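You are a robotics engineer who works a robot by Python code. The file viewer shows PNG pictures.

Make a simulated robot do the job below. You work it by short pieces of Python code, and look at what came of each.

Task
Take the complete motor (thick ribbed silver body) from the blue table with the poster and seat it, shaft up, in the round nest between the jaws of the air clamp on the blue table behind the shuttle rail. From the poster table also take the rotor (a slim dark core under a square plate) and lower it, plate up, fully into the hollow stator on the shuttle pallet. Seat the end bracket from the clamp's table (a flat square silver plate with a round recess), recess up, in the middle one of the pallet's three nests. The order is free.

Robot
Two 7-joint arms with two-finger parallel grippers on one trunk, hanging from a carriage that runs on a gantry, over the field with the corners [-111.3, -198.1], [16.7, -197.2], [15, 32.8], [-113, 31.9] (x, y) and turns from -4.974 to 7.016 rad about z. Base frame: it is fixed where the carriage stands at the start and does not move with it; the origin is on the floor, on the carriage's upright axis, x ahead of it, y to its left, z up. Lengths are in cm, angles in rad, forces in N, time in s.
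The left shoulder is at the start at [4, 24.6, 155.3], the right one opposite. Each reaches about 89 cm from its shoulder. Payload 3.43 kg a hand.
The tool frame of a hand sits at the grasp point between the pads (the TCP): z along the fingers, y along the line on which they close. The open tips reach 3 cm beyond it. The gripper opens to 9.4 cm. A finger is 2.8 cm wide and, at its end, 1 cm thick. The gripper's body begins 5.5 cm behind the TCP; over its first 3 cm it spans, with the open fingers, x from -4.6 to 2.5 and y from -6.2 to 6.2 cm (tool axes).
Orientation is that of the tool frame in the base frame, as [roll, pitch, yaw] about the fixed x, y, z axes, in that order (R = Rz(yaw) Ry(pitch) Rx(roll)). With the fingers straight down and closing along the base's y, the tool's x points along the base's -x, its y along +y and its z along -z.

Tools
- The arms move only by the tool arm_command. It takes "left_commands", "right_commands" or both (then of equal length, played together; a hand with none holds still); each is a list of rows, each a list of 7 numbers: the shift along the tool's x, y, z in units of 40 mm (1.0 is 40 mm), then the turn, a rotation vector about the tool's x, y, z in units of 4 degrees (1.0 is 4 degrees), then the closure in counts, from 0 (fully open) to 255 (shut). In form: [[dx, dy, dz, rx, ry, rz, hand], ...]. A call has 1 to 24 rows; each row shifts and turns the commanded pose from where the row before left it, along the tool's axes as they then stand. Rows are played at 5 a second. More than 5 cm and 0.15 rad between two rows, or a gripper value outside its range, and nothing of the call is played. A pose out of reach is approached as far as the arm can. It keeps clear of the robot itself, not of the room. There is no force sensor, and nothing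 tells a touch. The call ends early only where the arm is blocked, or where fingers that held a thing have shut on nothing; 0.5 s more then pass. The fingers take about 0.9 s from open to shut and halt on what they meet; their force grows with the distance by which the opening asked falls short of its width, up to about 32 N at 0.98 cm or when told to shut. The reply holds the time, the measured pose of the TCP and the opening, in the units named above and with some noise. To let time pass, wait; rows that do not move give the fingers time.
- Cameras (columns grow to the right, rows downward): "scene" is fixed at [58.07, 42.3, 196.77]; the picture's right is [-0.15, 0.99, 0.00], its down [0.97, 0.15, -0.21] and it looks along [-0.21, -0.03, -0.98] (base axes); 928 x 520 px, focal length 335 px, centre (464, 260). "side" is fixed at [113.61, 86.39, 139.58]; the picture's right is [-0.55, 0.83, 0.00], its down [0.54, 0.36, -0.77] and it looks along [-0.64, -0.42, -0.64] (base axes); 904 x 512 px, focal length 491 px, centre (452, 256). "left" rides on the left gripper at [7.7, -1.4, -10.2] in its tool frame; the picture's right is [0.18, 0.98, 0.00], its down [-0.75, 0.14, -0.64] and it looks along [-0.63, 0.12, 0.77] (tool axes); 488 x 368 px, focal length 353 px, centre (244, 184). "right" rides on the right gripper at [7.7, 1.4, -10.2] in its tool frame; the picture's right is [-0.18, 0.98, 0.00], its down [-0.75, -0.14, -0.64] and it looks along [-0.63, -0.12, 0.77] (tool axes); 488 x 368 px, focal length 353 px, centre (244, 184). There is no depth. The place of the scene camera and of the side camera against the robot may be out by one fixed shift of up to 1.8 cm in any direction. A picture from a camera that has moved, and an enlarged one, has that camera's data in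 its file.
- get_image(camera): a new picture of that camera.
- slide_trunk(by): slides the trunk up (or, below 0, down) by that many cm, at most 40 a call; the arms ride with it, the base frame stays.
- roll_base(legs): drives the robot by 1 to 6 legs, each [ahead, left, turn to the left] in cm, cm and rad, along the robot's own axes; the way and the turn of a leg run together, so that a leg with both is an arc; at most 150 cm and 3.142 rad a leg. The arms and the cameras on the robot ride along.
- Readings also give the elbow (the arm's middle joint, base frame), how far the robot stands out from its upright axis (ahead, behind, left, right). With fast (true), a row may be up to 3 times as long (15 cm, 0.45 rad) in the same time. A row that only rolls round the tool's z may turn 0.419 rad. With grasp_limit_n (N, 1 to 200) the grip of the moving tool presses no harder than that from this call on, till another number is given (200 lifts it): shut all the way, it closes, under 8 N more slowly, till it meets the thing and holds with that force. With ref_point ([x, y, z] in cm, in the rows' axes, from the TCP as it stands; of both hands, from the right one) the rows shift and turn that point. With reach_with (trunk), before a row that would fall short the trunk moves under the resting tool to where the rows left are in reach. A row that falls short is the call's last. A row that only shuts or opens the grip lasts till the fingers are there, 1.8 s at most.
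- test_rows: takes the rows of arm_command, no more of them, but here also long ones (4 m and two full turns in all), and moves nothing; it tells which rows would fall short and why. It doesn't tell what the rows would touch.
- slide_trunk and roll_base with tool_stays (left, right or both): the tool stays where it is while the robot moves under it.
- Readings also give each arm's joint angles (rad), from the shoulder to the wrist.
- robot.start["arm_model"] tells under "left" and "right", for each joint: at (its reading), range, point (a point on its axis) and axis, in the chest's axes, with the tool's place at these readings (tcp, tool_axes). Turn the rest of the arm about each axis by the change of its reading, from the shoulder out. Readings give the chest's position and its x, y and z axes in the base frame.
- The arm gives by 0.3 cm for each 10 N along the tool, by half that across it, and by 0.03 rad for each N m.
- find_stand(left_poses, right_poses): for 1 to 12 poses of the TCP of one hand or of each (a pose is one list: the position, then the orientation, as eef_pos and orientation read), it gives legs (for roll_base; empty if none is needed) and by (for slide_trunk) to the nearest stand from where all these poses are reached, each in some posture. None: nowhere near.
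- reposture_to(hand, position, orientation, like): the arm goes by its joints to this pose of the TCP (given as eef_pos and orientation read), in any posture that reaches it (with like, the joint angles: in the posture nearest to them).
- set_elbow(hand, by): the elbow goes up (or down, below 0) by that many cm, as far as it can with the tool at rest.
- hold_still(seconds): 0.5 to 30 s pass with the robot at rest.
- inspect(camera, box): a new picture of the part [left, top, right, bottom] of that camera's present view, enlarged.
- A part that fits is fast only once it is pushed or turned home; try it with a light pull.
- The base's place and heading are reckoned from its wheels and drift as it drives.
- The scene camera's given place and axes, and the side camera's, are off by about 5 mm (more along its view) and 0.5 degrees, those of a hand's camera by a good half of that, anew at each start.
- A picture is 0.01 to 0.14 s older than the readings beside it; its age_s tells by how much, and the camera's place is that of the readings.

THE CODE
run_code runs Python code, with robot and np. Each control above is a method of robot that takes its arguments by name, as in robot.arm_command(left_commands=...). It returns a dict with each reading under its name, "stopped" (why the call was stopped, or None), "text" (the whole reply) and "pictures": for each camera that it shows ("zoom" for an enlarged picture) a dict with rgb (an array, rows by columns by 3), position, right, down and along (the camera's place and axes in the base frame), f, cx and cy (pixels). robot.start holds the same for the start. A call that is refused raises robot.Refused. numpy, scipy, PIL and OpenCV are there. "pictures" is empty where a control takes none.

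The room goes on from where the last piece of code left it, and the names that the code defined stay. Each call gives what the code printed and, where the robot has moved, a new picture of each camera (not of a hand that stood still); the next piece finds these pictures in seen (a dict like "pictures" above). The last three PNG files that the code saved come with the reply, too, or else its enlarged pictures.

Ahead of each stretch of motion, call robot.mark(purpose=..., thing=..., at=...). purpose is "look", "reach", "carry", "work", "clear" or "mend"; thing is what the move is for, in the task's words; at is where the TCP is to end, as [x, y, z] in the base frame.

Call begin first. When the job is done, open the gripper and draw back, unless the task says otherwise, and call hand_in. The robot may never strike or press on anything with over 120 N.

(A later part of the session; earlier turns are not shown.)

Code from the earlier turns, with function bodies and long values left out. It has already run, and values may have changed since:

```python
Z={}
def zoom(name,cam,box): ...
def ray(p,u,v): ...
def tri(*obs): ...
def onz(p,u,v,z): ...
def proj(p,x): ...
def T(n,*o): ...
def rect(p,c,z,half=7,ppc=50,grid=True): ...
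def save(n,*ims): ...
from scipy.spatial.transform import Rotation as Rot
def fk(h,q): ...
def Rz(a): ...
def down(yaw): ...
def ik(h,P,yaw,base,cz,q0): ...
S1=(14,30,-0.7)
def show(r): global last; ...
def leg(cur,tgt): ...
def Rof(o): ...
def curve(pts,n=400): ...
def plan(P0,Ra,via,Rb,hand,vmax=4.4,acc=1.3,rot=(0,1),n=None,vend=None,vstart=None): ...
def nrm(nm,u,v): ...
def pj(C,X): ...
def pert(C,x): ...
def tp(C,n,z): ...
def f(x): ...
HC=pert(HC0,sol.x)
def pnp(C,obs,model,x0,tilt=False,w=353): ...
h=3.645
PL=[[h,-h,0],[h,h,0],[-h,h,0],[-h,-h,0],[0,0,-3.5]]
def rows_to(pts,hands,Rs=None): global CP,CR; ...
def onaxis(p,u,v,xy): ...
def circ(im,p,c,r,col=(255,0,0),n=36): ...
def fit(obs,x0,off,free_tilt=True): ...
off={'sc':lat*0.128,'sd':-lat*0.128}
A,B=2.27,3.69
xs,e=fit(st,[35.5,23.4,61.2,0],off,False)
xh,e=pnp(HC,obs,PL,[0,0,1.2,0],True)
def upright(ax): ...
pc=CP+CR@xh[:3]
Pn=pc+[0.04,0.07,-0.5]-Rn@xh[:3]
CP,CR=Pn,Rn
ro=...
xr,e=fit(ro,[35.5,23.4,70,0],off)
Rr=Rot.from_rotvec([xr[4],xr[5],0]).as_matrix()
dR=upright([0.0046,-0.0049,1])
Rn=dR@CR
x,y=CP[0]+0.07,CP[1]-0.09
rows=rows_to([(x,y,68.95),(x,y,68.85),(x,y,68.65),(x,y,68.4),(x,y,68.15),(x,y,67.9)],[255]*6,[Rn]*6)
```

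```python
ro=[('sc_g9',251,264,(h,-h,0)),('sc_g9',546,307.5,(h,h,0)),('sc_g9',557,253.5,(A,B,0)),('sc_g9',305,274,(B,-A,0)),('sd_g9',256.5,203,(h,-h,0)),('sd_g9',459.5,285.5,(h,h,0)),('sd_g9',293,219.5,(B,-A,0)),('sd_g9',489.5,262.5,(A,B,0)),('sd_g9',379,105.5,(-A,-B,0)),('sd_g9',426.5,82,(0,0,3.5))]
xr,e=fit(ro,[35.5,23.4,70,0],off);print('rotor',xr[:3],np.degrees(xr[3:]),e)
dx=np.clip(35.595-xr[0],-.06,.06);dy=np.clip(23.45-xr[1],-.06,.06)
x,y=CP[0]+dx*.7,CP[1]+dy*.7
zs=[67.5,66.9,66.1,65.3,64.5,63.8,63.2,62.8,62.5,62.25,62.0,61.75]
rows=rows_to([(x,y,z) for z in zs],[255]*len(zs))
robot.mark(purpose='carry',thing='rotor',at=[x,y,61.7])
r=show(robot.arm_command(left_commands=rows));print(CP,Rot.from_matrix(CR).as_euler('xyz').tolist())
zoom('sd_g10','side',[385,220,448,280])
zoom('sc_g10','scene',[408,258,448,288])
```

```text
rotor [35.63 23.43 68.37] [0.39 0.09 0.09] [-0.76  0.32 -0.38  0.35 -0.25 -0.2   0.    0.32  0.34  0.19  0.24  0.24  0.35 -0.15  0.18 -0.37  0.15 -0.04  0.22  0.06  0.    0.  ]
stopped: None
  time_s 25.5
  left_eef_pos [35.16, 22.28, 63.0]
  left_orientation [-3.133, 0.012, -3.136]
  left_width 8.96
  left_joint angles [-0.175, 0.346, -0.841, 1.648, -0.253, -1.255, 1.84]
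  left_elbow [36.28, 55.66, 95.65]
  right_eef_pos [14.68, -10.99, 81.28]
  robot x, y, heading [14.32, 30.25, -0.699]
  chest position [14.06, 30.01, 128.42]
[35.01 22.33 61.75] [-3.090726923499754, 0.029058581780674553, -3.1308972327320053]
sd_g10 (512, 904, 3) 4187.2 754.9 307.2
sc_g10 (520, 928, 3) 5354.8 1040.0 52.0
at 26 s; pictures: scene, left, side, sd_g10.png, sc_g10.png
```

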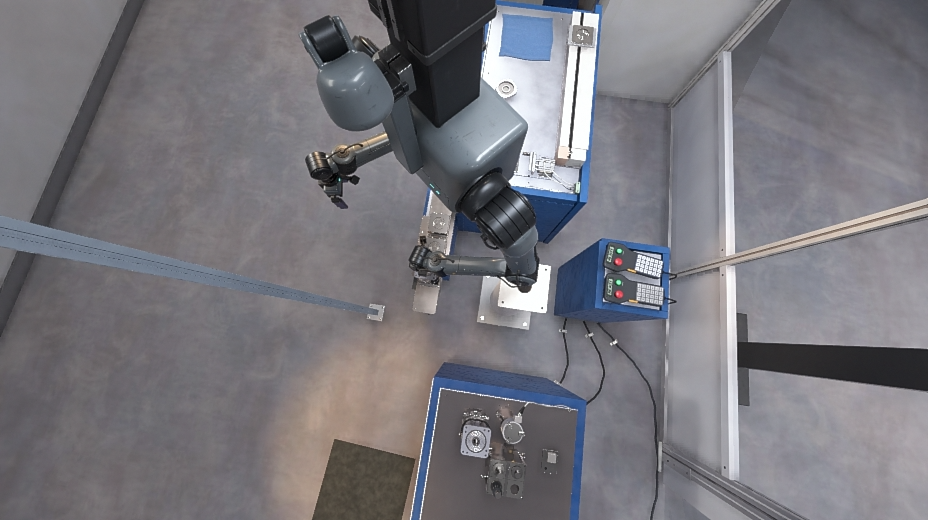

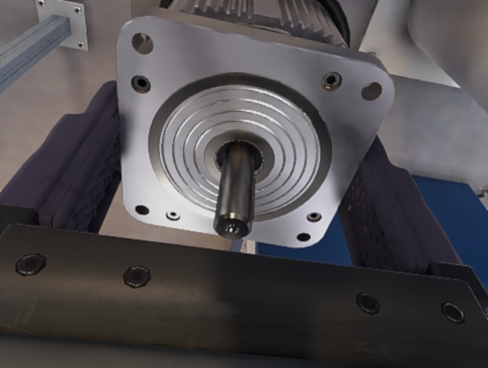

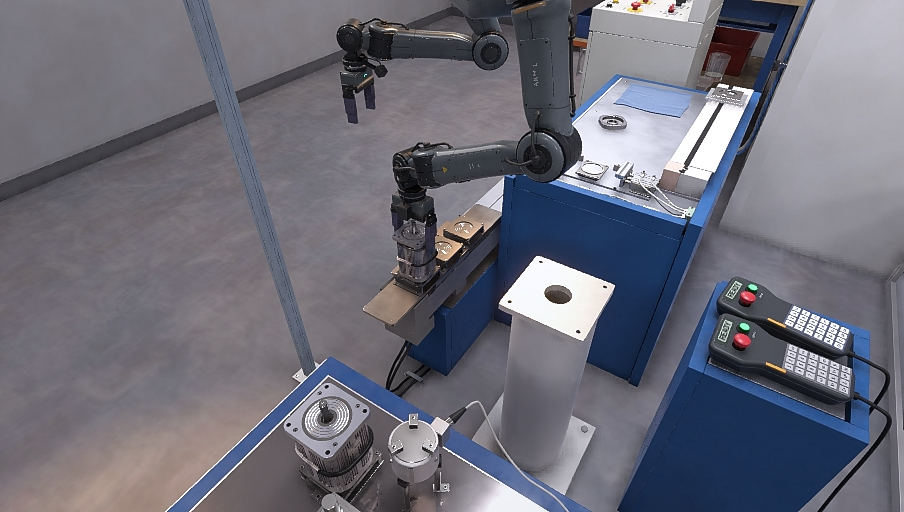

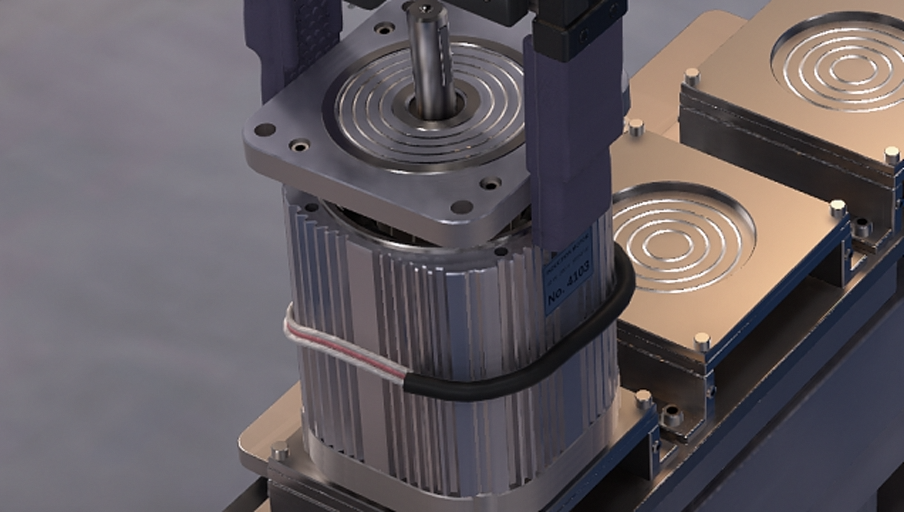

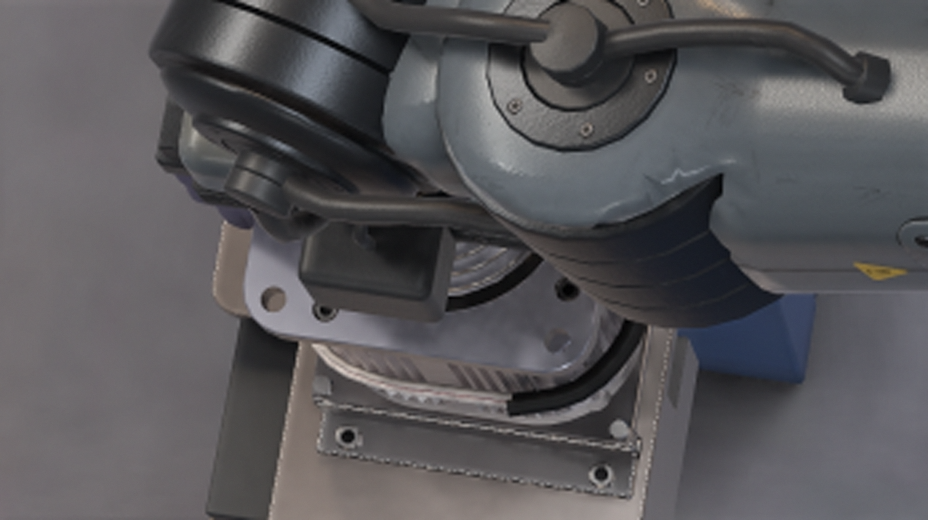

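```python
ro=[('sc_g10',273,299,(h,-h,0)),('sc_g10',557,340,(h,h,0)),('sc_g10',567.5,289,(A,B,0)),('sc_g10',325,308,(B,-A,0)),('sd_g10',264.5,130,(h,-h,0)),('sd_g10',461.5,206.5,(h,h,0)),('sd_g10',299.5,145.5,(B,-A,0)),('sd_g10',490.5,183,(A,B,0)),('sd_g10',384.5,28.5,(-A,-B,0)),('sd_g10',426,8,(0,0,3.5))]
xr,e=fit(ro,[35.5,23.4,70,0],off);print('rotor',xr[:3],np.degrees(xr[3:]),e)
c=xs[:3]
save('a',rect('sc_nest',(c+off['sc'])[:2],61.2,6,60),rect('sd_nest',(c+off['sd'])[:2],61.2,6,60))
zoom('sd_g10b','side',[416,236,446,258])
zoom('L10','left',[100,0,420,130])
```

```text
rotor [35.72 23.34 63.75] [0.09 2.18 0.88] [-0.38  0.06 -0.36  0.6  -0.08 -0.71  0.23  0.42  0.26 -0.09 -0.08  0.47  0.5  -0.4   0.16 -0.35 -0.01  0.17 -0.18  0.15  0.    0.  ]
sd_g10b (512, 904, 3) 7850.9 788.0 400.0
L10 (368, 488, 3) 538.4 219.6 280.6
at 26 s; pictures: a.png, sd_g10b.png, L10.png
```

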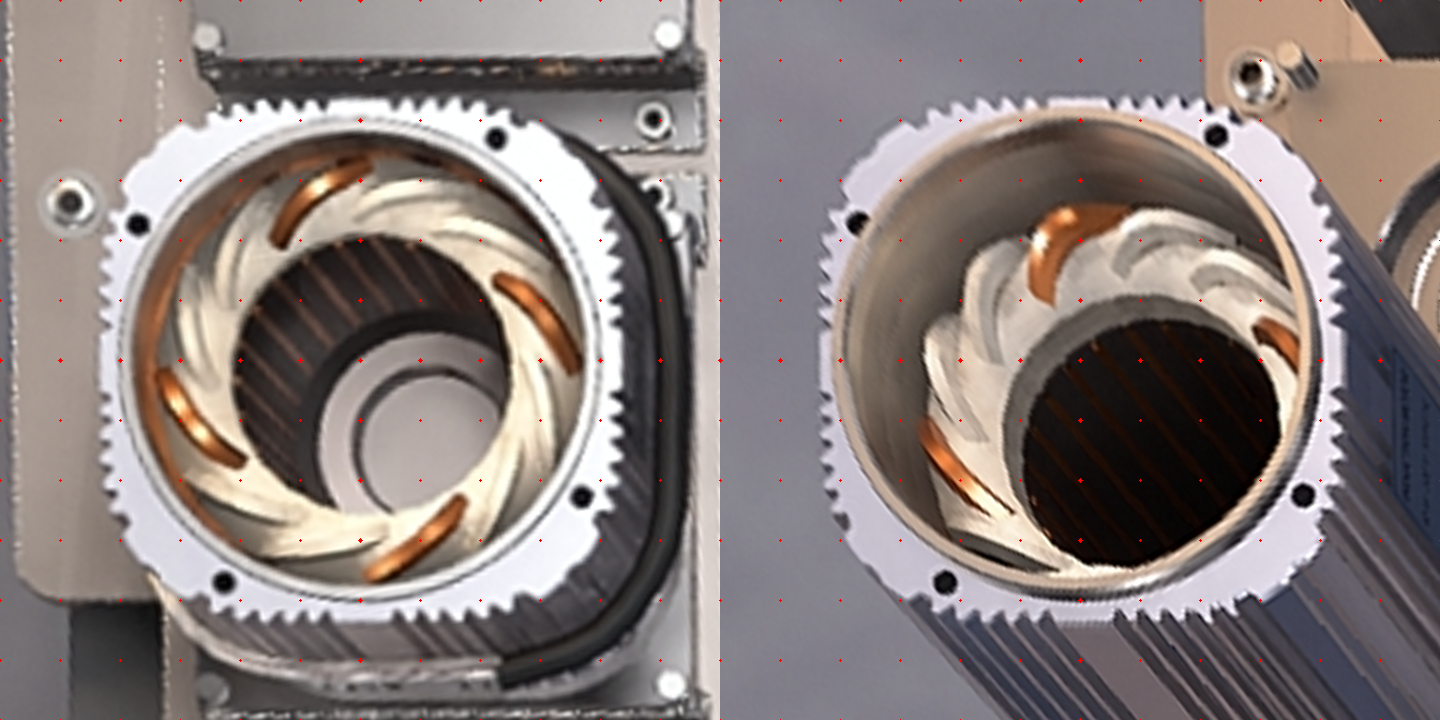

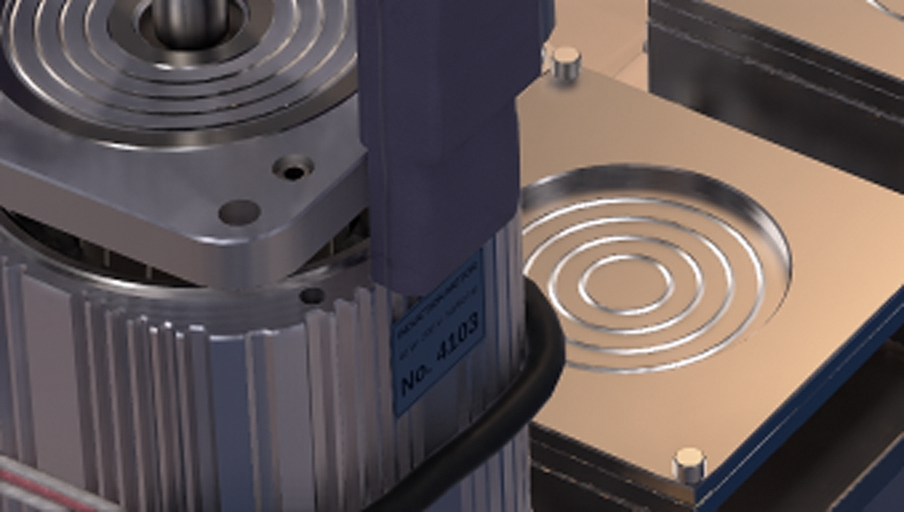

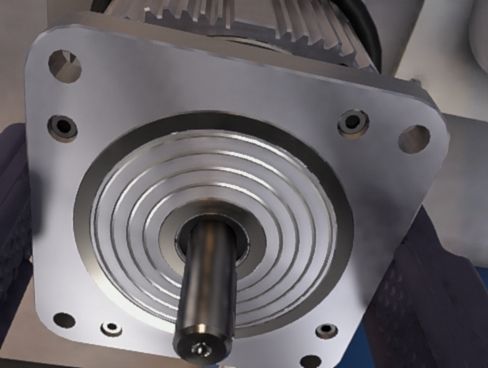

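```python
x,y=CP[:2];y0=y
pts=[(x,y+.03,62.6),(x,y+.10,63.3),(x,y+.14,63.55),(x,y+.14,63.45),(x,y+.14,63.2),(x,y+.14,62.9),(x,y+.12,62.6)]
rows=rows_to(pts,[255]*len(pts))
robot.mark(purpose='mend',thing='rotor',at=[x,y+.12,62.6])
r=show(robot.arm_command(left_commands=rows));print(CP,Rot.from_matrix(CR).as_euler('xyz').tolist())
zoom('sd_g11','side',[385,220,448,280])
zoom('sc_g11','scene',[408,258,448,288])
```

```text
stopped: None
  time_s 27.4
  left_eef_pos [35.15, 22.51, 62.67]
  left_orientation [-3.095, 0.031, -3.131]
  left_width 8.95
  left_joint angles [-0.164, 0.382, -0.894, 1.649, -0.185, -1.196, 1.836]
  left_elbow [37.15, 56.49, 96.19]
  right_eef_pos [14.63, -10.97, 81.27]
  robot x, y, heading [14.32, 30.25, -0.699]
  chest position [13.98, 30.05, 128.34]
[35.01 22.45 62.6 ] [-3.090726923499754, 0.029058581780674553, -3.1308972327320053]
sd_g11 (512, 904, 3) 4187.2 754.9 307.2
sc_g11 (520, 928, 3) 5354.8 1040.0 52.0
at 27 s; pictures: scene, left, side, sd_g11.png, sc_g11.png
```

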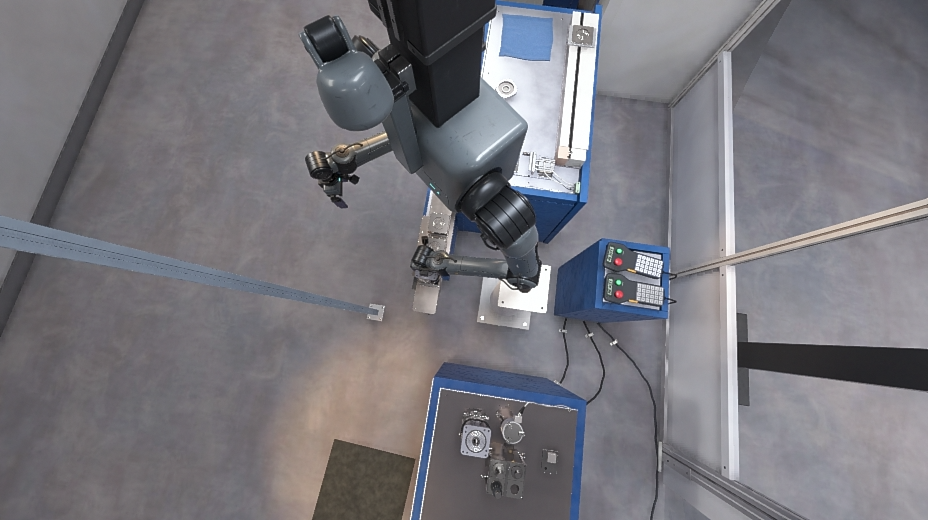

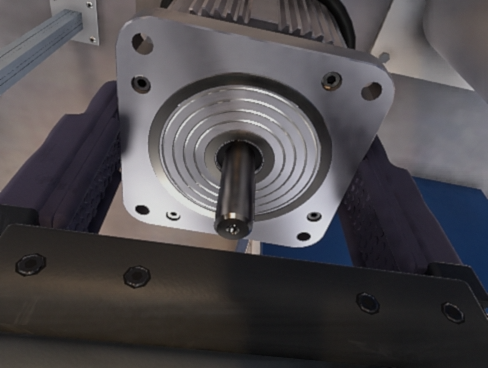

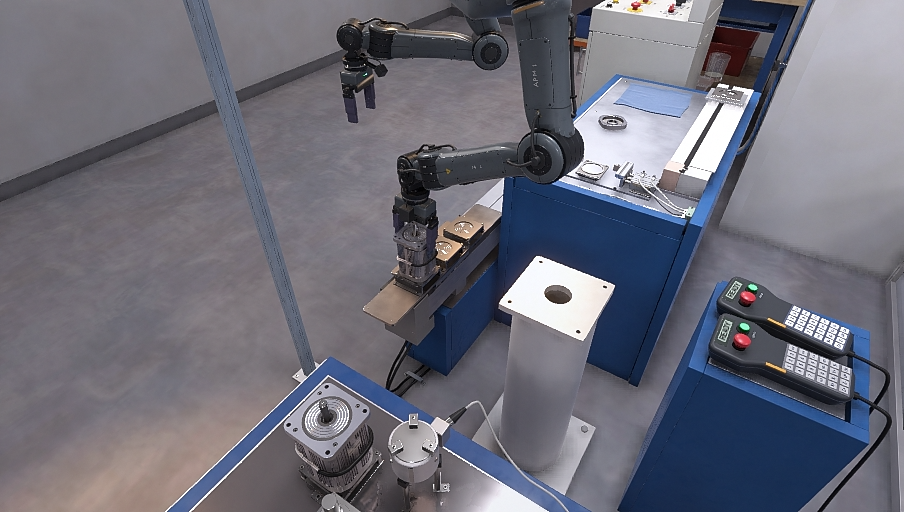

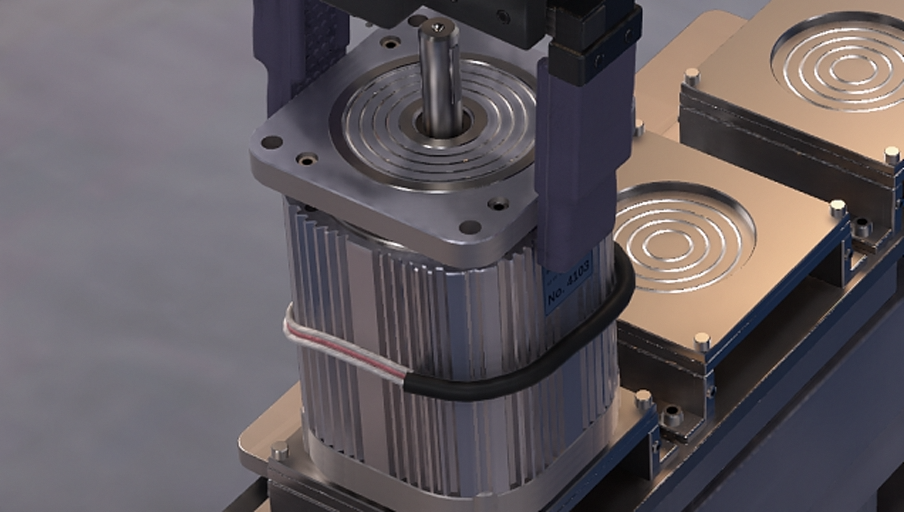

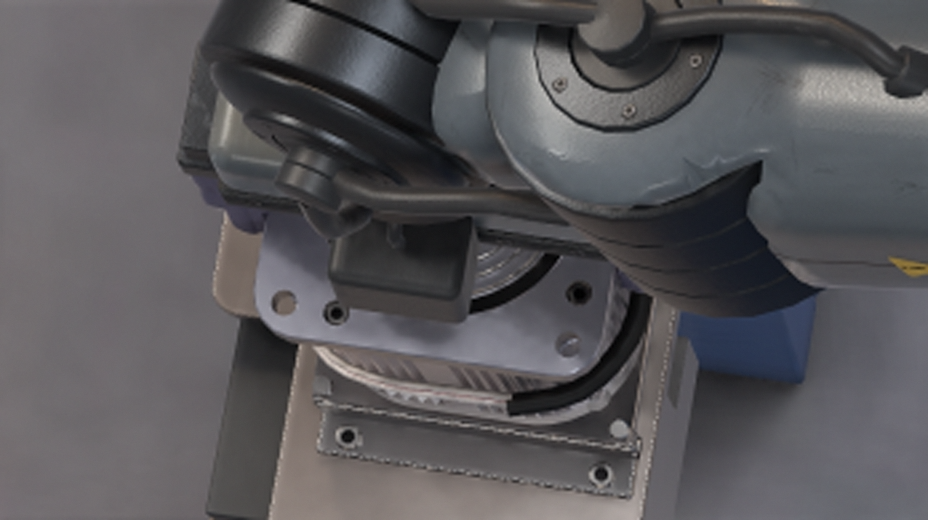

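```python
ro=[('sc_g11',284,303,(h,-h,0)),('sc_g11',568,345,(h,h,0)),('sc_g11',579,293,(A,B,0)),('sc_g11',336,313,(B,-A,0)),('sd_g11',271.5,143,(h,-h,0)),('sd_g11',470,227,(h,h,0)),('sd_g11',307.5,159.5,(B,-A,0)),('sd_g11',498.5,204,(A,B,0)),('sd_g11',391,42.5,(-A,-B,0)),('sd_g11',438,27,(0,0,3.5))]
xr,e=fit(ro,[35.5,23.4,70,0],off);print('rotor',xr[:3],np.degrees(xr[3:]),e)
dx=np.clip(35.57-xr[0],-.12,.12);dy=np.clip(23.48-xr[1],-.14,.06);print(dx,dy)
x,y=CP[0]+dx,CP[1]+dy
zs=[62.5,62.35,62.15,61.95,61.75,61.55,61.4]
rows=rows_to([(x,y,z) for z in zs],[255]*len(zs))
robot.mark(purpose='work',thing='rotor',at=[x,y,61.6])
r=show(robot.arm_command(left_commands=rows));print(CP,Rot.from_matrix(CR).as_euler('xyz').tolist())
zoom('sd_g12','side',[385,220,448,280])
zoom('sc_g12','scene',[408,258,448,288])
```

```text
rotor [35.7  23.56 63.17] [ 0.32 -0.16  0.24] [-0.3   0.01  0.1   0.29 -0.01 -0.28  0.44 -0.13  0.29 -0.18 -0.28  0.53  0.01 -0.18  0.14 -0.42 -0.18  0.22 -0.21  0.04 -0.    0.  ]
-0.12 -0.07969428357578678
stopped: None
  time_s 28.9
  left_eef_pos [34.99, 22.31, 61.76]
  left_orientation [-3.104, 0.03, -3.13]
  left_width 8.95
  left_joint angles [-0.154, 0.368, -0.906, 1.614, -0.175, -1.187, 1.831]
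  left_elbow [37.18, 56.04, 96.09]
  right_eef_pos [14.67, -10.94, 81.24]
  robot x, y, heading [14.32, 30.25, -0.699]
  chest position [14.01, 30.08, 128.36]
[34.89 22.37 61.4 ] [-3.090726923499754, 0.029058581780674553, -3.1308972327320053]
sd_g12 (512, 904, 3) 4187.2 754.9 307.2
sc_g12 (520, 928, 3) 5354.8 1040.0 52.0
at 29 s; pictures: scene, left, side, sd_g12.png, sc_g12.png
```

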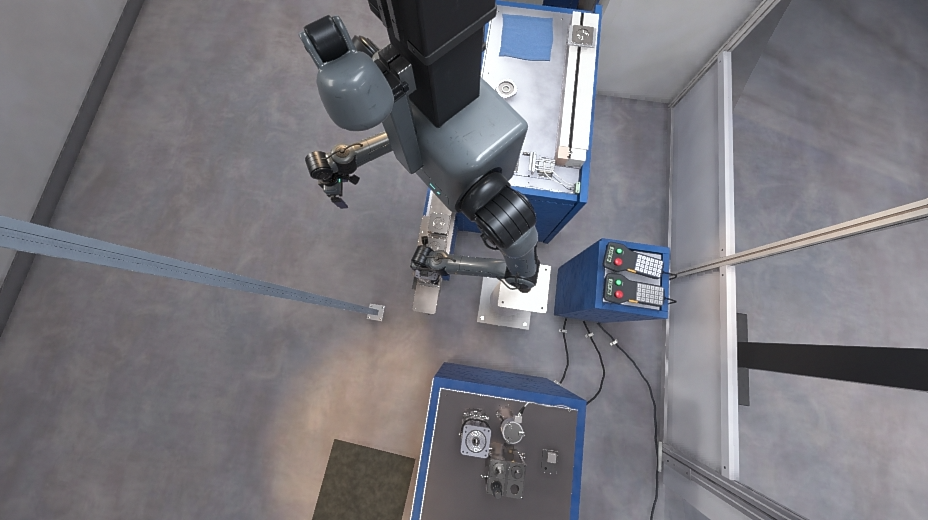

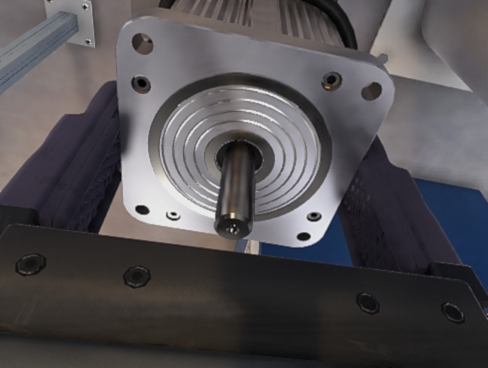

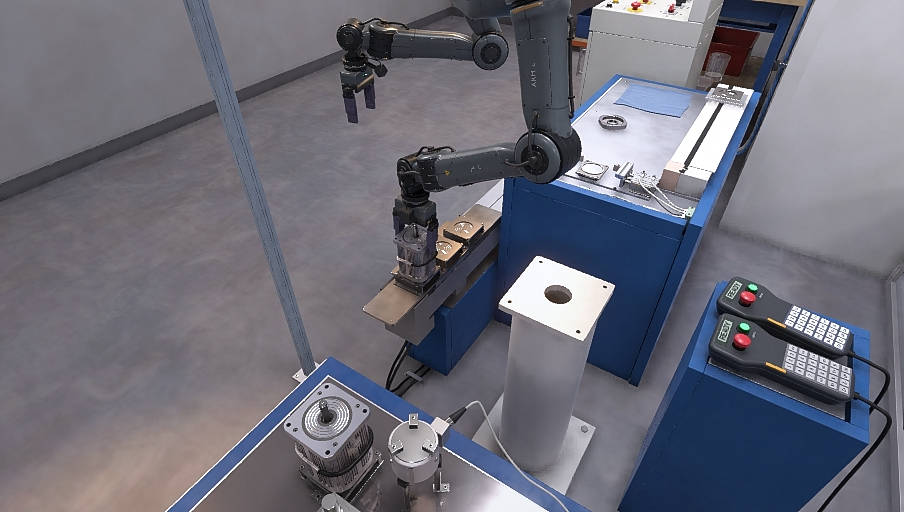

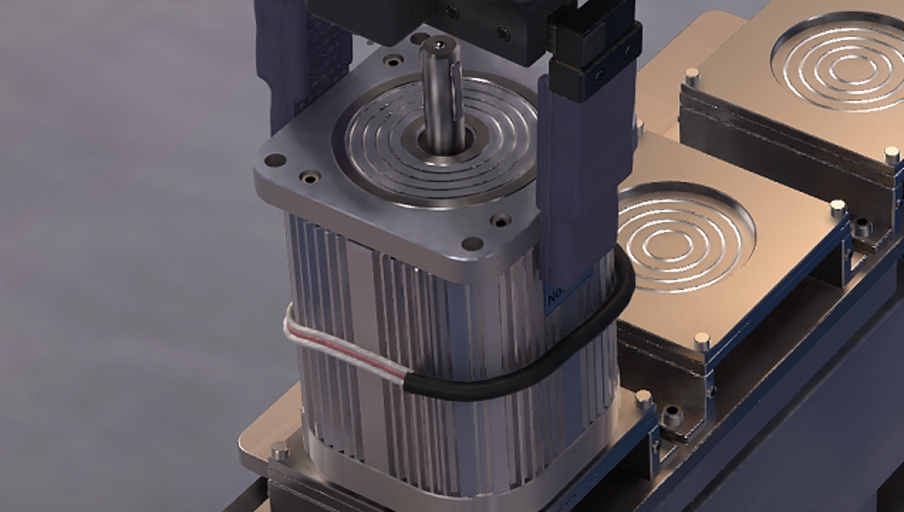

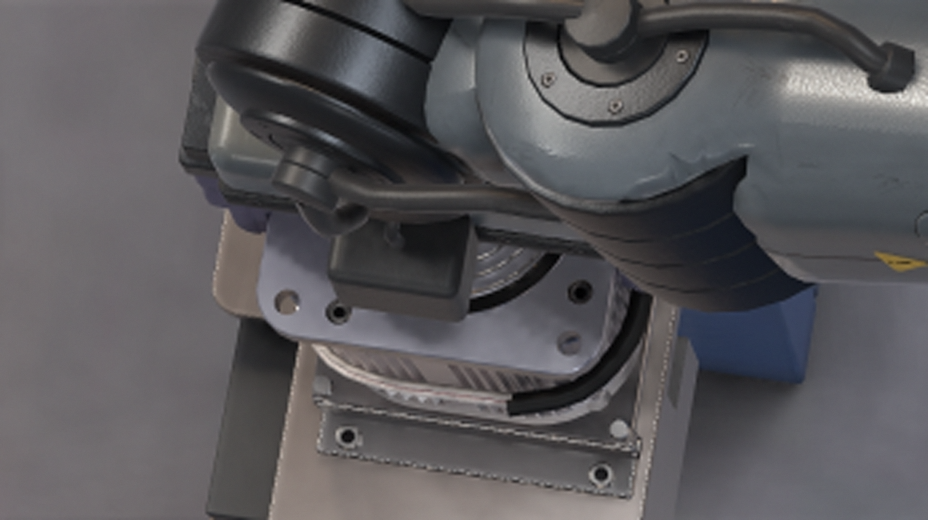

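```python
ro=[('sc_g12',287,302,(h,-h,0)),('sc_g12',569.5,343.5,(h,h,0)),('sc_g12',580.5,292,(A,B,0)),('sc_g12',339,311.5,(B,-A,0)),('sd_g12',275,160.5,(h,-h,0)),('sd_g12',472.5,243.5,(h,h,0)),('sd_g12',310,177.5,(B,-A,0)),('sd_g12',501,220.5,(A,B,0)),('sd_g12',393.5,60.5,(-A,-B,0)),('sd_g12',440,45,(0,0,3.5))]
xr,e=fit(ro,[35.5,23.4,70,0],off);print('rotor',xr[:3],np.degrees(xr[3:]),e)
# cable joint as a height reference on both motors
a=T('cable joint stator',('sc_g12',509,405),('sd_g12',405,381));print(a-xr[:3])
M=np.array([91.83,51.37,78.96])
print(onaxis('sd_m2',372,379,(M+a-xr[:3])[:2])-M)
# plate thickness
print(onaxis('sd_g12',477,261,xr[:2]+[4.17,4.08]),onaxis('sd_g12',478,286,xr[:2]+[4.17,4.08]))
print(onaxis('sd_g12',490,494,xs[:2]+[3.45,3.55])-xr[:3],onaxis('sd_m2',441,443,M[:2]+[3.45,3.55])-M)
```

```text
rotor [35.56 23.5  62.4 ] [0.37 0.18 0.16] [-0.28  0.13 -0.04  0.28 -0.21 -0.4   0.26  0.18  0.22  0.06 -0.26  0.6   0.54 -0.47  0.03 -0.32 -0.09  0.2  -0.14 -0.11  0.    0.  ]
cable joint stator [40.29 25.24 56.99] [0.17, 0.17]
[ 4.73  1.74 -5.41]
[ 4.87  1.67 -5.25]
[39.72 27.58 62.32] [39.73 27.57 61.38]
[  3.44   3.52 -10.1 ] [ 4.04  3.22 -9.7 ]
at 29 s; pictures: none, as the robot has not moved
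```

```python
zoom('lab1','side',[408,248,440,282])
zoom('lab2','side',[318,425,380,495])
mo=[('sc_m2',222,212.5,(-h,-h,0)),('sc_m2',197.5,387.5,(h,-h,0)),('sc_m2',360,414.5,(h,h,0)),('sc_m2',382,238.5,(-h,h,0)),('sd_m2',407,46,(-h,-h,0)),('sd_m2',257.5,196,(h,-h,0)),('sd_m2',411,305,(h,h,0)),('sd_m2',393,111,(0,0,3.5)),('sc_m2',293,339,(0,0,3.5))]
xm,e=fit(mo,[91.8,51.4,79,0],off);print('motor',xm[:3],np.degrees(xm[3:]),e)
```

```text
lab1 (512, 904, 3) 7389.1 873.6 120.5
lab2 (512, 904, 3) 3589.0 1205.4 -1236.1
motor [91.84 51.37 78.94] [ 0.37 -0.05  0.04] [-0.12 -0.49  0.54  0.3   0.71 -0.22  0.43 -0.66  0.16  0.31 -0.36 -0.8  -0.02  0.28 -1.52  0.29  0.72 -0.64 -0.    0.  ]
at 29 s; pictures: lab1.png, lab2.png
```

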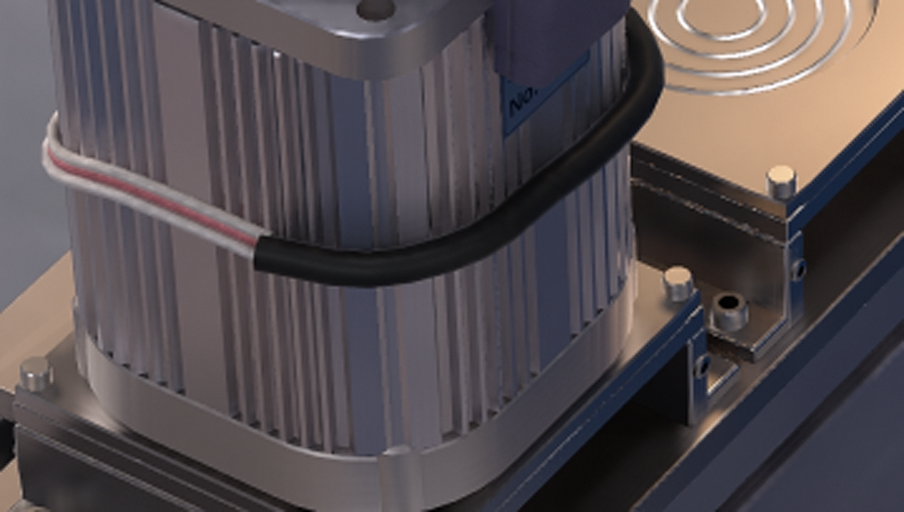

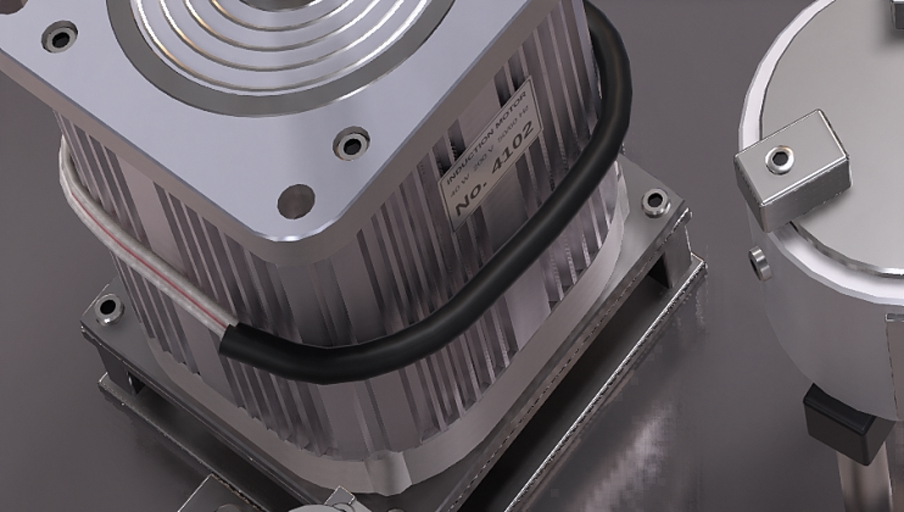

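```python
def ony(nm,u,v,y):
    o,d=ray(Z[nm],u,v);return o+d*(y-o[1])/d[1]
c1=np.r_[xs[:2],xr[2]]+off['sd'];c2=xm[:3]+off['sd']
for w in (4.35,4.4,4.45):
    print(w,ony('lab1',505,138,c1[1]+w)-c1,ony('lab2',454,233,c2[1]+w)-c2)
for w in (3.4,3.5,3.6):
    print(w,ony('lab1',399,452,c1[1]+w)-c1,ony('lab2',386,458,c2[1]+w)-c2)
```

```text
4.35 [ 1.05  4.35 -4.28] [ 1.11  4.35 -4.4 ]
4.4 [ 1.11  4.4  -4.21] [ 1.14  4.4  -4.29]
4.45 [ 1.18  4.45 -4.15] [ 1.17  4.45 -4.18]
3.4 [  3.23   3.4  -10.38] [  3.3   3.4 -10.8]
3.5 [  3.36   3.5  -10.23] [  3.35   3.5  -10.58]
3.6 [  3.48   3.6  -10.09] [  3.41   3.6  -10.35]
at 29 s; pictures: none, as the robot has not moved
```

```python
CP0,CR0=CP.copy(),CR.copy()
x,y=CP[:2];up=-CR[:,2]
p1=np.array([x,y,61.7])
rows1=rows_to([p1,p1,p1+up*0.9,p1+up*2.4,p1+up*4.5],[255,0,0,0,0])
tgt=np.array([91.34,50.56,82.3]);Rt=down(0.008)
rows2,tr=plan(CP,CR,[CP+up*4,(56,25,76),(83,46,87),(tgt[0],tgt[1],86.5),tgt],Rt,0,vmax=4.8,acc=1.3,vstart=3.0,rot=(0.05,0.6))
print(len(rows1),len(rows2),tr)
t=robot.test_rows(left_commands=(rows1+rows2)[:24])['text'];print(t)
if t.startswith('every') and len(rows1+rows2)<=24:
    robot.mark(purpose='clear',thing='rotor',at=list(map(float,p1)))
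    r=robot.arm_command(left_commands=rows1[:2]);print(r['stopped'],r['left_width'],r['left_eef_pos'])
    if r['left_width']>9.3 and not r['stopped']:
        robot.mark(purpose='reach',thing='complete motor',at=[91.34,50.56,78.5])
        r=show(robot.arm_command(left_commands=rows1[2:]+rows2));CP,CR=tgt,Rt
        zoom('L13','left',[130,0,390,200])
        zoom('sd_g13','side',[260,310,400,490])
        zoom('sd_st13','side',[385,220,448,290])
else: CP,CR=CP0,CR0
```

```text
5 17 [[35.94 22.84 68.8 ]
 [39.47 23.28 71.07]
 [43.9  23.75 72.69]
 [48.41 24.4  73.97]
 [52.76 25.68 75.32]
 [56.92 27.45 76.72]
 [60.9  29.59 78.15]
 [64.71 32.01 79.59]
 [68.37 34.64 81.04]
 [71.95 37.39 82.48]
 [75.55 40.15 83.85]
 [79.21 42.88 85.11]
 [82.95 45.57 86.18]
 [86.89 48.12 86.76]
 [90.08 49.87 85.72]
 [91.23 50.5  83.57]
 [91.34 50.56 82.3 ]]
every row is in reach
None 9.4 [34.92, 22.39, 61.69]
stopped: None
  time_s 34.3
  left_eef_pos [91.38, 50.66, 82.22]
  left_orientation [3.14, 0.001, -3.137]
  left_width 9.4
  left_joint angles [0.489, 0.485, 0.735, 0.911, -0.6, -1.588, 0.452]
  left_elbow [56.22, 49.85, 103.69]
  right_eef_pos [14.67, -10.99, 81.25]
  robot x, y, heading [14.32, 30.25, -0.699]
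  chest position [14.0, 30.04, 128.35]
L13 (368, 488, 3) 649.6 214.6 338.6
sd_g13 (512, 904, 3) 1395.7 799.0 -153.6
sd_st13 (512, 904, 3) 3589.0 711.7 263.3
at 34 s; pictures: scene, left, side, L13.png, sd_g13.png, sd_st13.png
```

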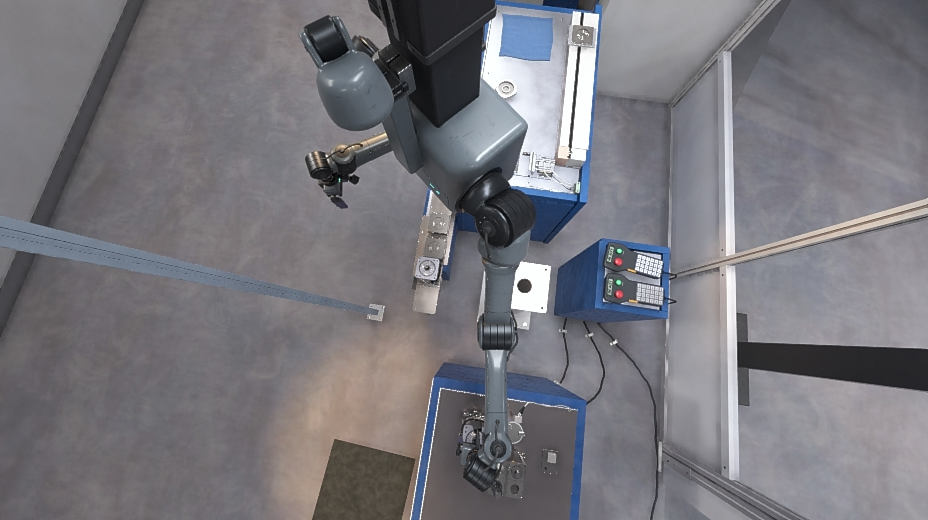

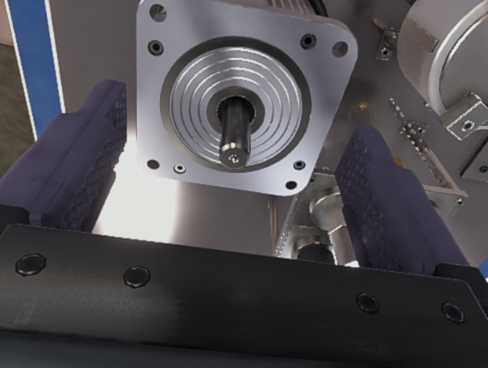

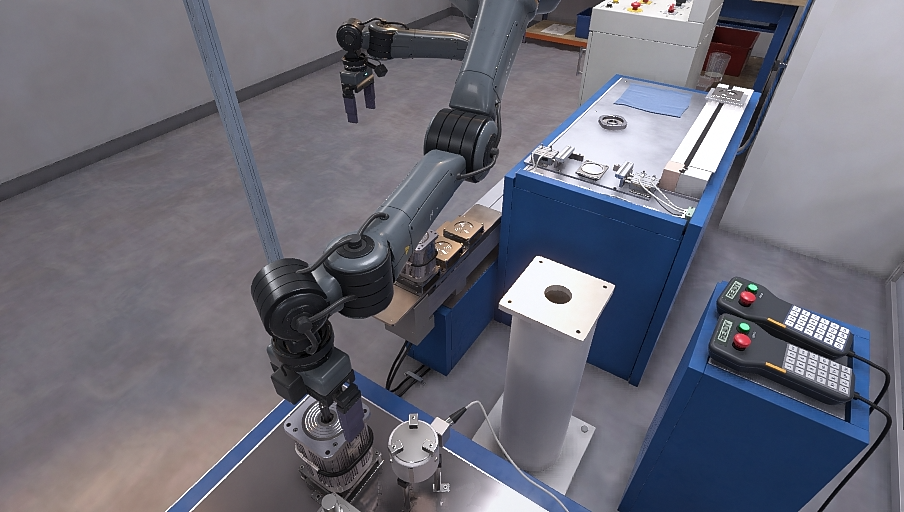

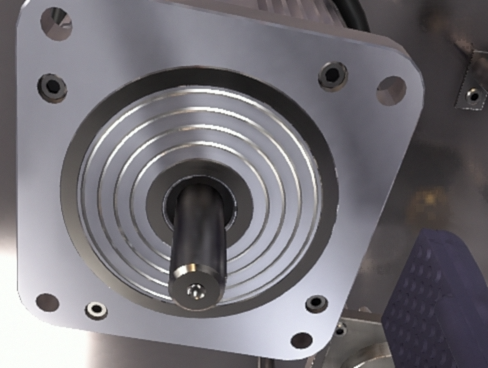

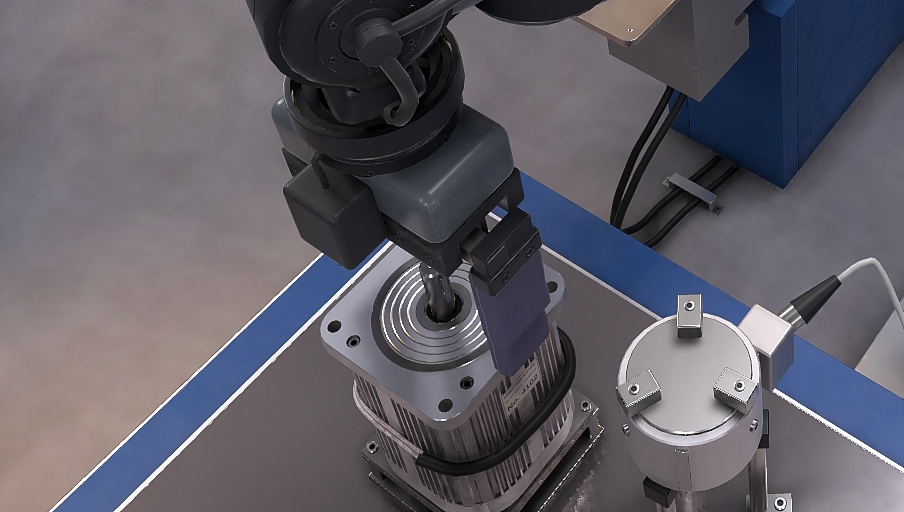

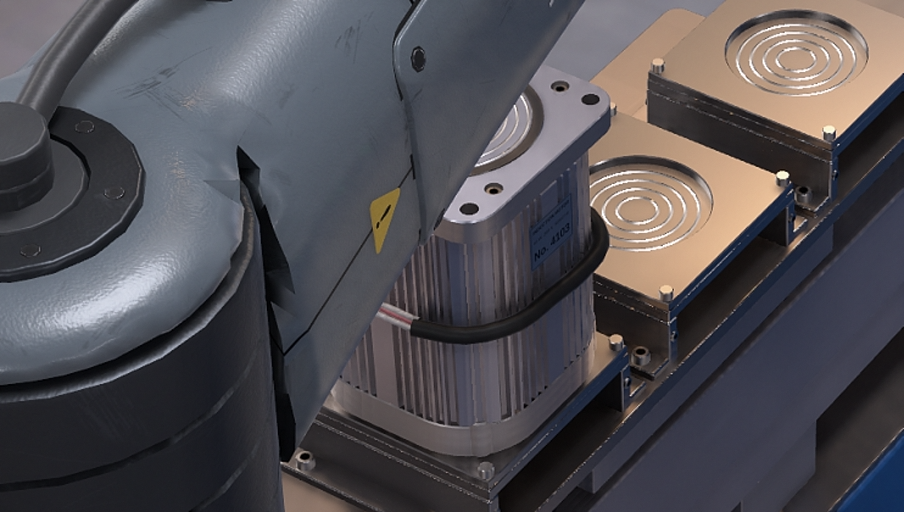

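```python
obs=np.array([nrm('L13',56.5,24),nrm('L13',391,90),nrm('L13',301.5,340.5),nrm('L13',47,302),nrm('L13',196,290.5)])
xh,e=pnp(HC,obs,PL,[0,0,4.6,0],True);print(xh[:3],np.degrees(xh[3:]),e)
assert np.abs(e).max()<.6 and np.abs(xh[:2]).max()<.5
pc=CP+CR@xh[:3];x,y=pc[:2];zg=pc[2]+0.8;print(pc)
rows=rows_to([(x,y,81.7),(x,y,81.0),(x,y,80.1),(x,y,79.1),(x,y,zg),(x,y,zg)],[0,0,0,0,0,255])
robot.mark(purpose='reach',thing='complete motor',at=[x,y,zg])
r=show(robot.arm_command(left_commands=rows))
zoom('L14','left',[100,10,420,260])
zoom('sd_g14','side',[260,330,400,510])
```

```text
[ 0.01 -0.22  4.58] [-0.03  0.11 -0.22] [-0.17 -0.2   0.    0.26 -0.02 -0.11  0.2   0.16  0.03 -0.09]
[91.33 50.34 77.72]
stopped: None
  time_s 36.6
  left_eef_pos [91.43, 50.36, 78.47]
  left_orientation [-3.141, 0.002, -3.137]
  left_width 8.98
  left_joint angles [0.489, 0.517, 0.654, 0.78, -0.538, -1.454, 0.431]
  left_elbow [56.63, 50.29, 104.21]
  right_eef_pos [14.65, -10.98, 81.25]
  robot x, y, heading [14.32, 30.25, -0.699]
  chest position [14.0, 30.05, 128.35]
L14 (368, 488, 3) 519.7 220.4 256.1
sd_g14 (512, 904, 3) 1395.7 799.0 -210.5
at 37 s; pictures: scene, left, side, L14.png, sd_g14.png
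```

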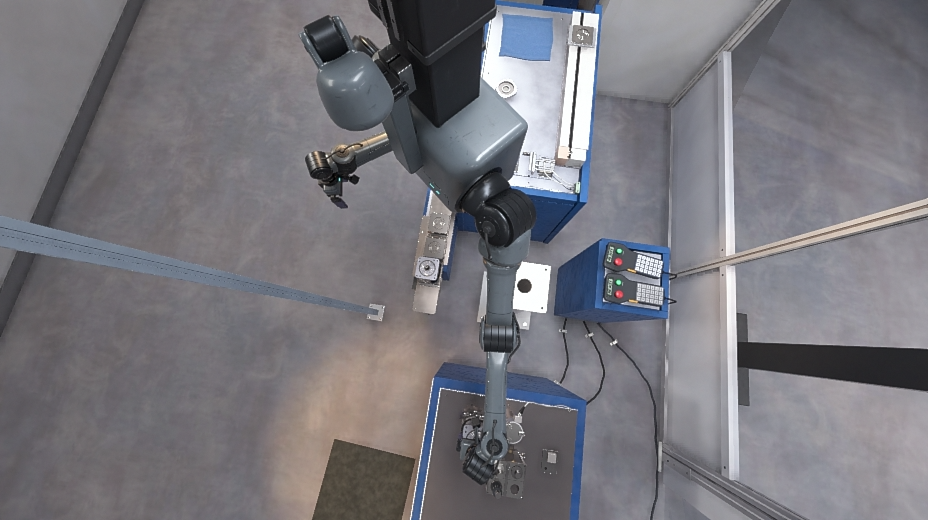

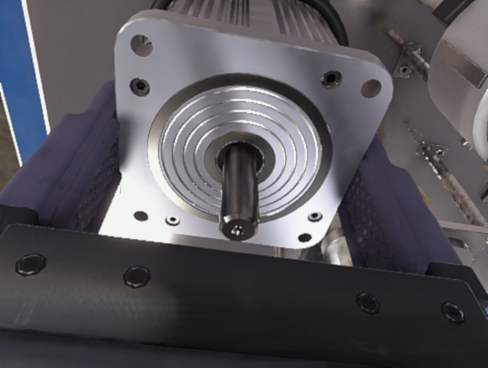

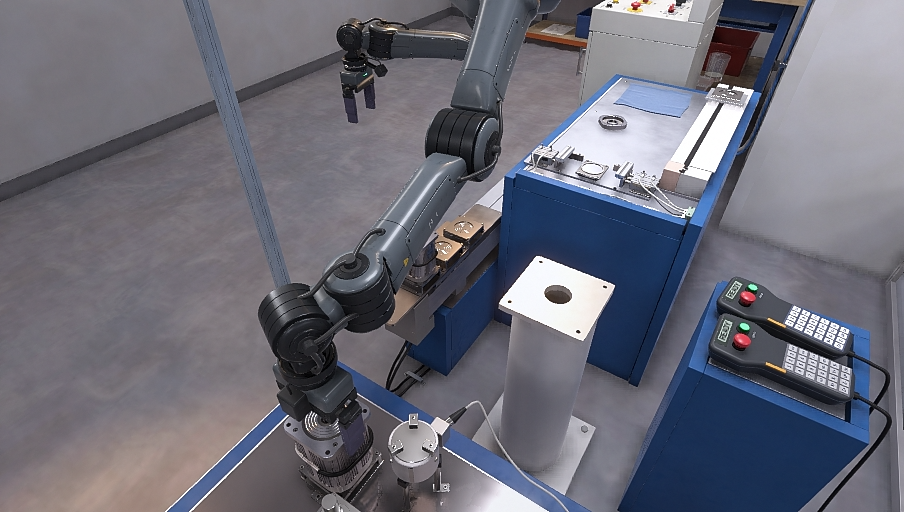

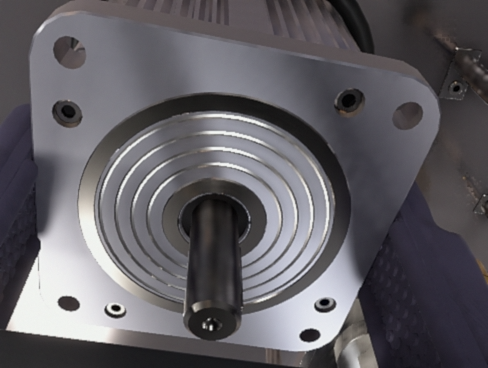

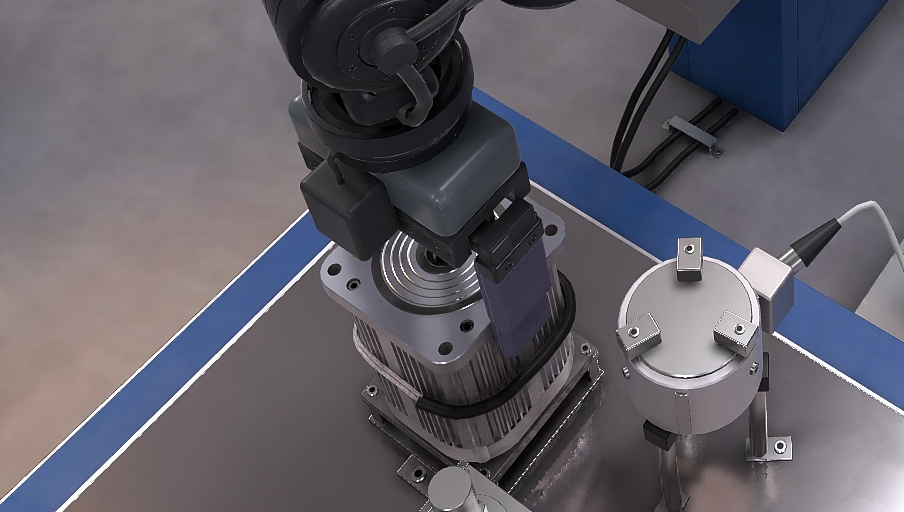

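```python
obs=np.array([nrm('L14',69.5,52),nrm('L14',407,115),nrm('L14',310,335.5),nrm('L14',68.5,303),nrm('L14',211.5,324)])
xh,e=pnp(HC,obs,PL,[0,0,1,0],True);print(xh[:3],np.degrees(xh[3:]),e)
S3=(-10,-6,0.87);NEST=np.array([-14.75,49.8,86.0])
rel=Rz(-S3[2])@(NEST-[S3[0],S3[1],0]);tgt=Rz(S1[2])@rel+[S1[0],S1[1],0];print(rel,tgt)
rows,tr=plan(CP,CR,[CP+[0,0,3],CP+[0,0,7.0],CP+[-7,-3,7.5],tgt],CR,255,vmax=3.2,acc=0.45);print(len(rows),tr)
t=robot.test_rows(left_commands=rows)['text'];print(t)
if t.startswith('every'):
    robot.mark(purpose='carry',thing='complete motor',at=[-14.75,49.8,78.3])
    r=show(robot.arm_command(left_commands=rows));CP=tgt
    zoom('L15','left',[100,10,420,260])
    zoom('sd_g15','side',[290,220,410,380])
```

```text
[0.09 0.01 0.83] [-0.14 -0.1  -0.28] [-0.18 -0.01  0.16  0.21 -0.08 -0.08  0.1   0.15  0.01 -0.23]
[39.59 39.61 86.  ] [69.8  34.79 86.  ]
17 [[91.33 50.34 78.95]
 [91.33 50.34 79.8 ]
 [91.33 50.34 81.07]
 [91.33 50.34 82.76]
 [90.87 50.15 84.75]
 [88.73 49.23 85.67]
 [86.1  47.87 85.86]
 [83.63 46.15 85.92]
 [81.24 44.32 85.96]
 [78.88 42.44 85.98]
 [76.59 40.55 85.99]
 [74.63 38.92 86.  ]
 [73.02 37.55 86.  ]
 [71.73 36.45 86.  ]
 [70.76 35.62 86.  ]
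 [70.12 35.07 86.  ]
 [69.8  34.79 86.  ]]
every row is in reach
stopped: stopped in row 9 (left hand): the held thing left the tool; the commanded pose is now the measured one
  time_s 40.8
  left_eef_pos [82.87, 45.56, 86.0]
  left_orientation [3.138, 0.001, -3.13]
  left_width 0.0
  left_joint angles [0.66, 1.183, -0.78, 1.288, -1.405, -0.271, 2.236]
  left_elbow [60.79, 62.44, 117.99]
  right_eef_pos [14.68, -10.97, 81.25]
  robot x, y, heading [14.32, 30.25, -0.699]
  chest position [14.01, 30.06, 128.32]
L15 (368, 488, 3) 519.7 220.4 256.1
sd_g15 (512, 904, 3) 1570.2 778.4 115.2
at 41 s; pictures: scene, left, side, L15.png, sd_g15.png
```

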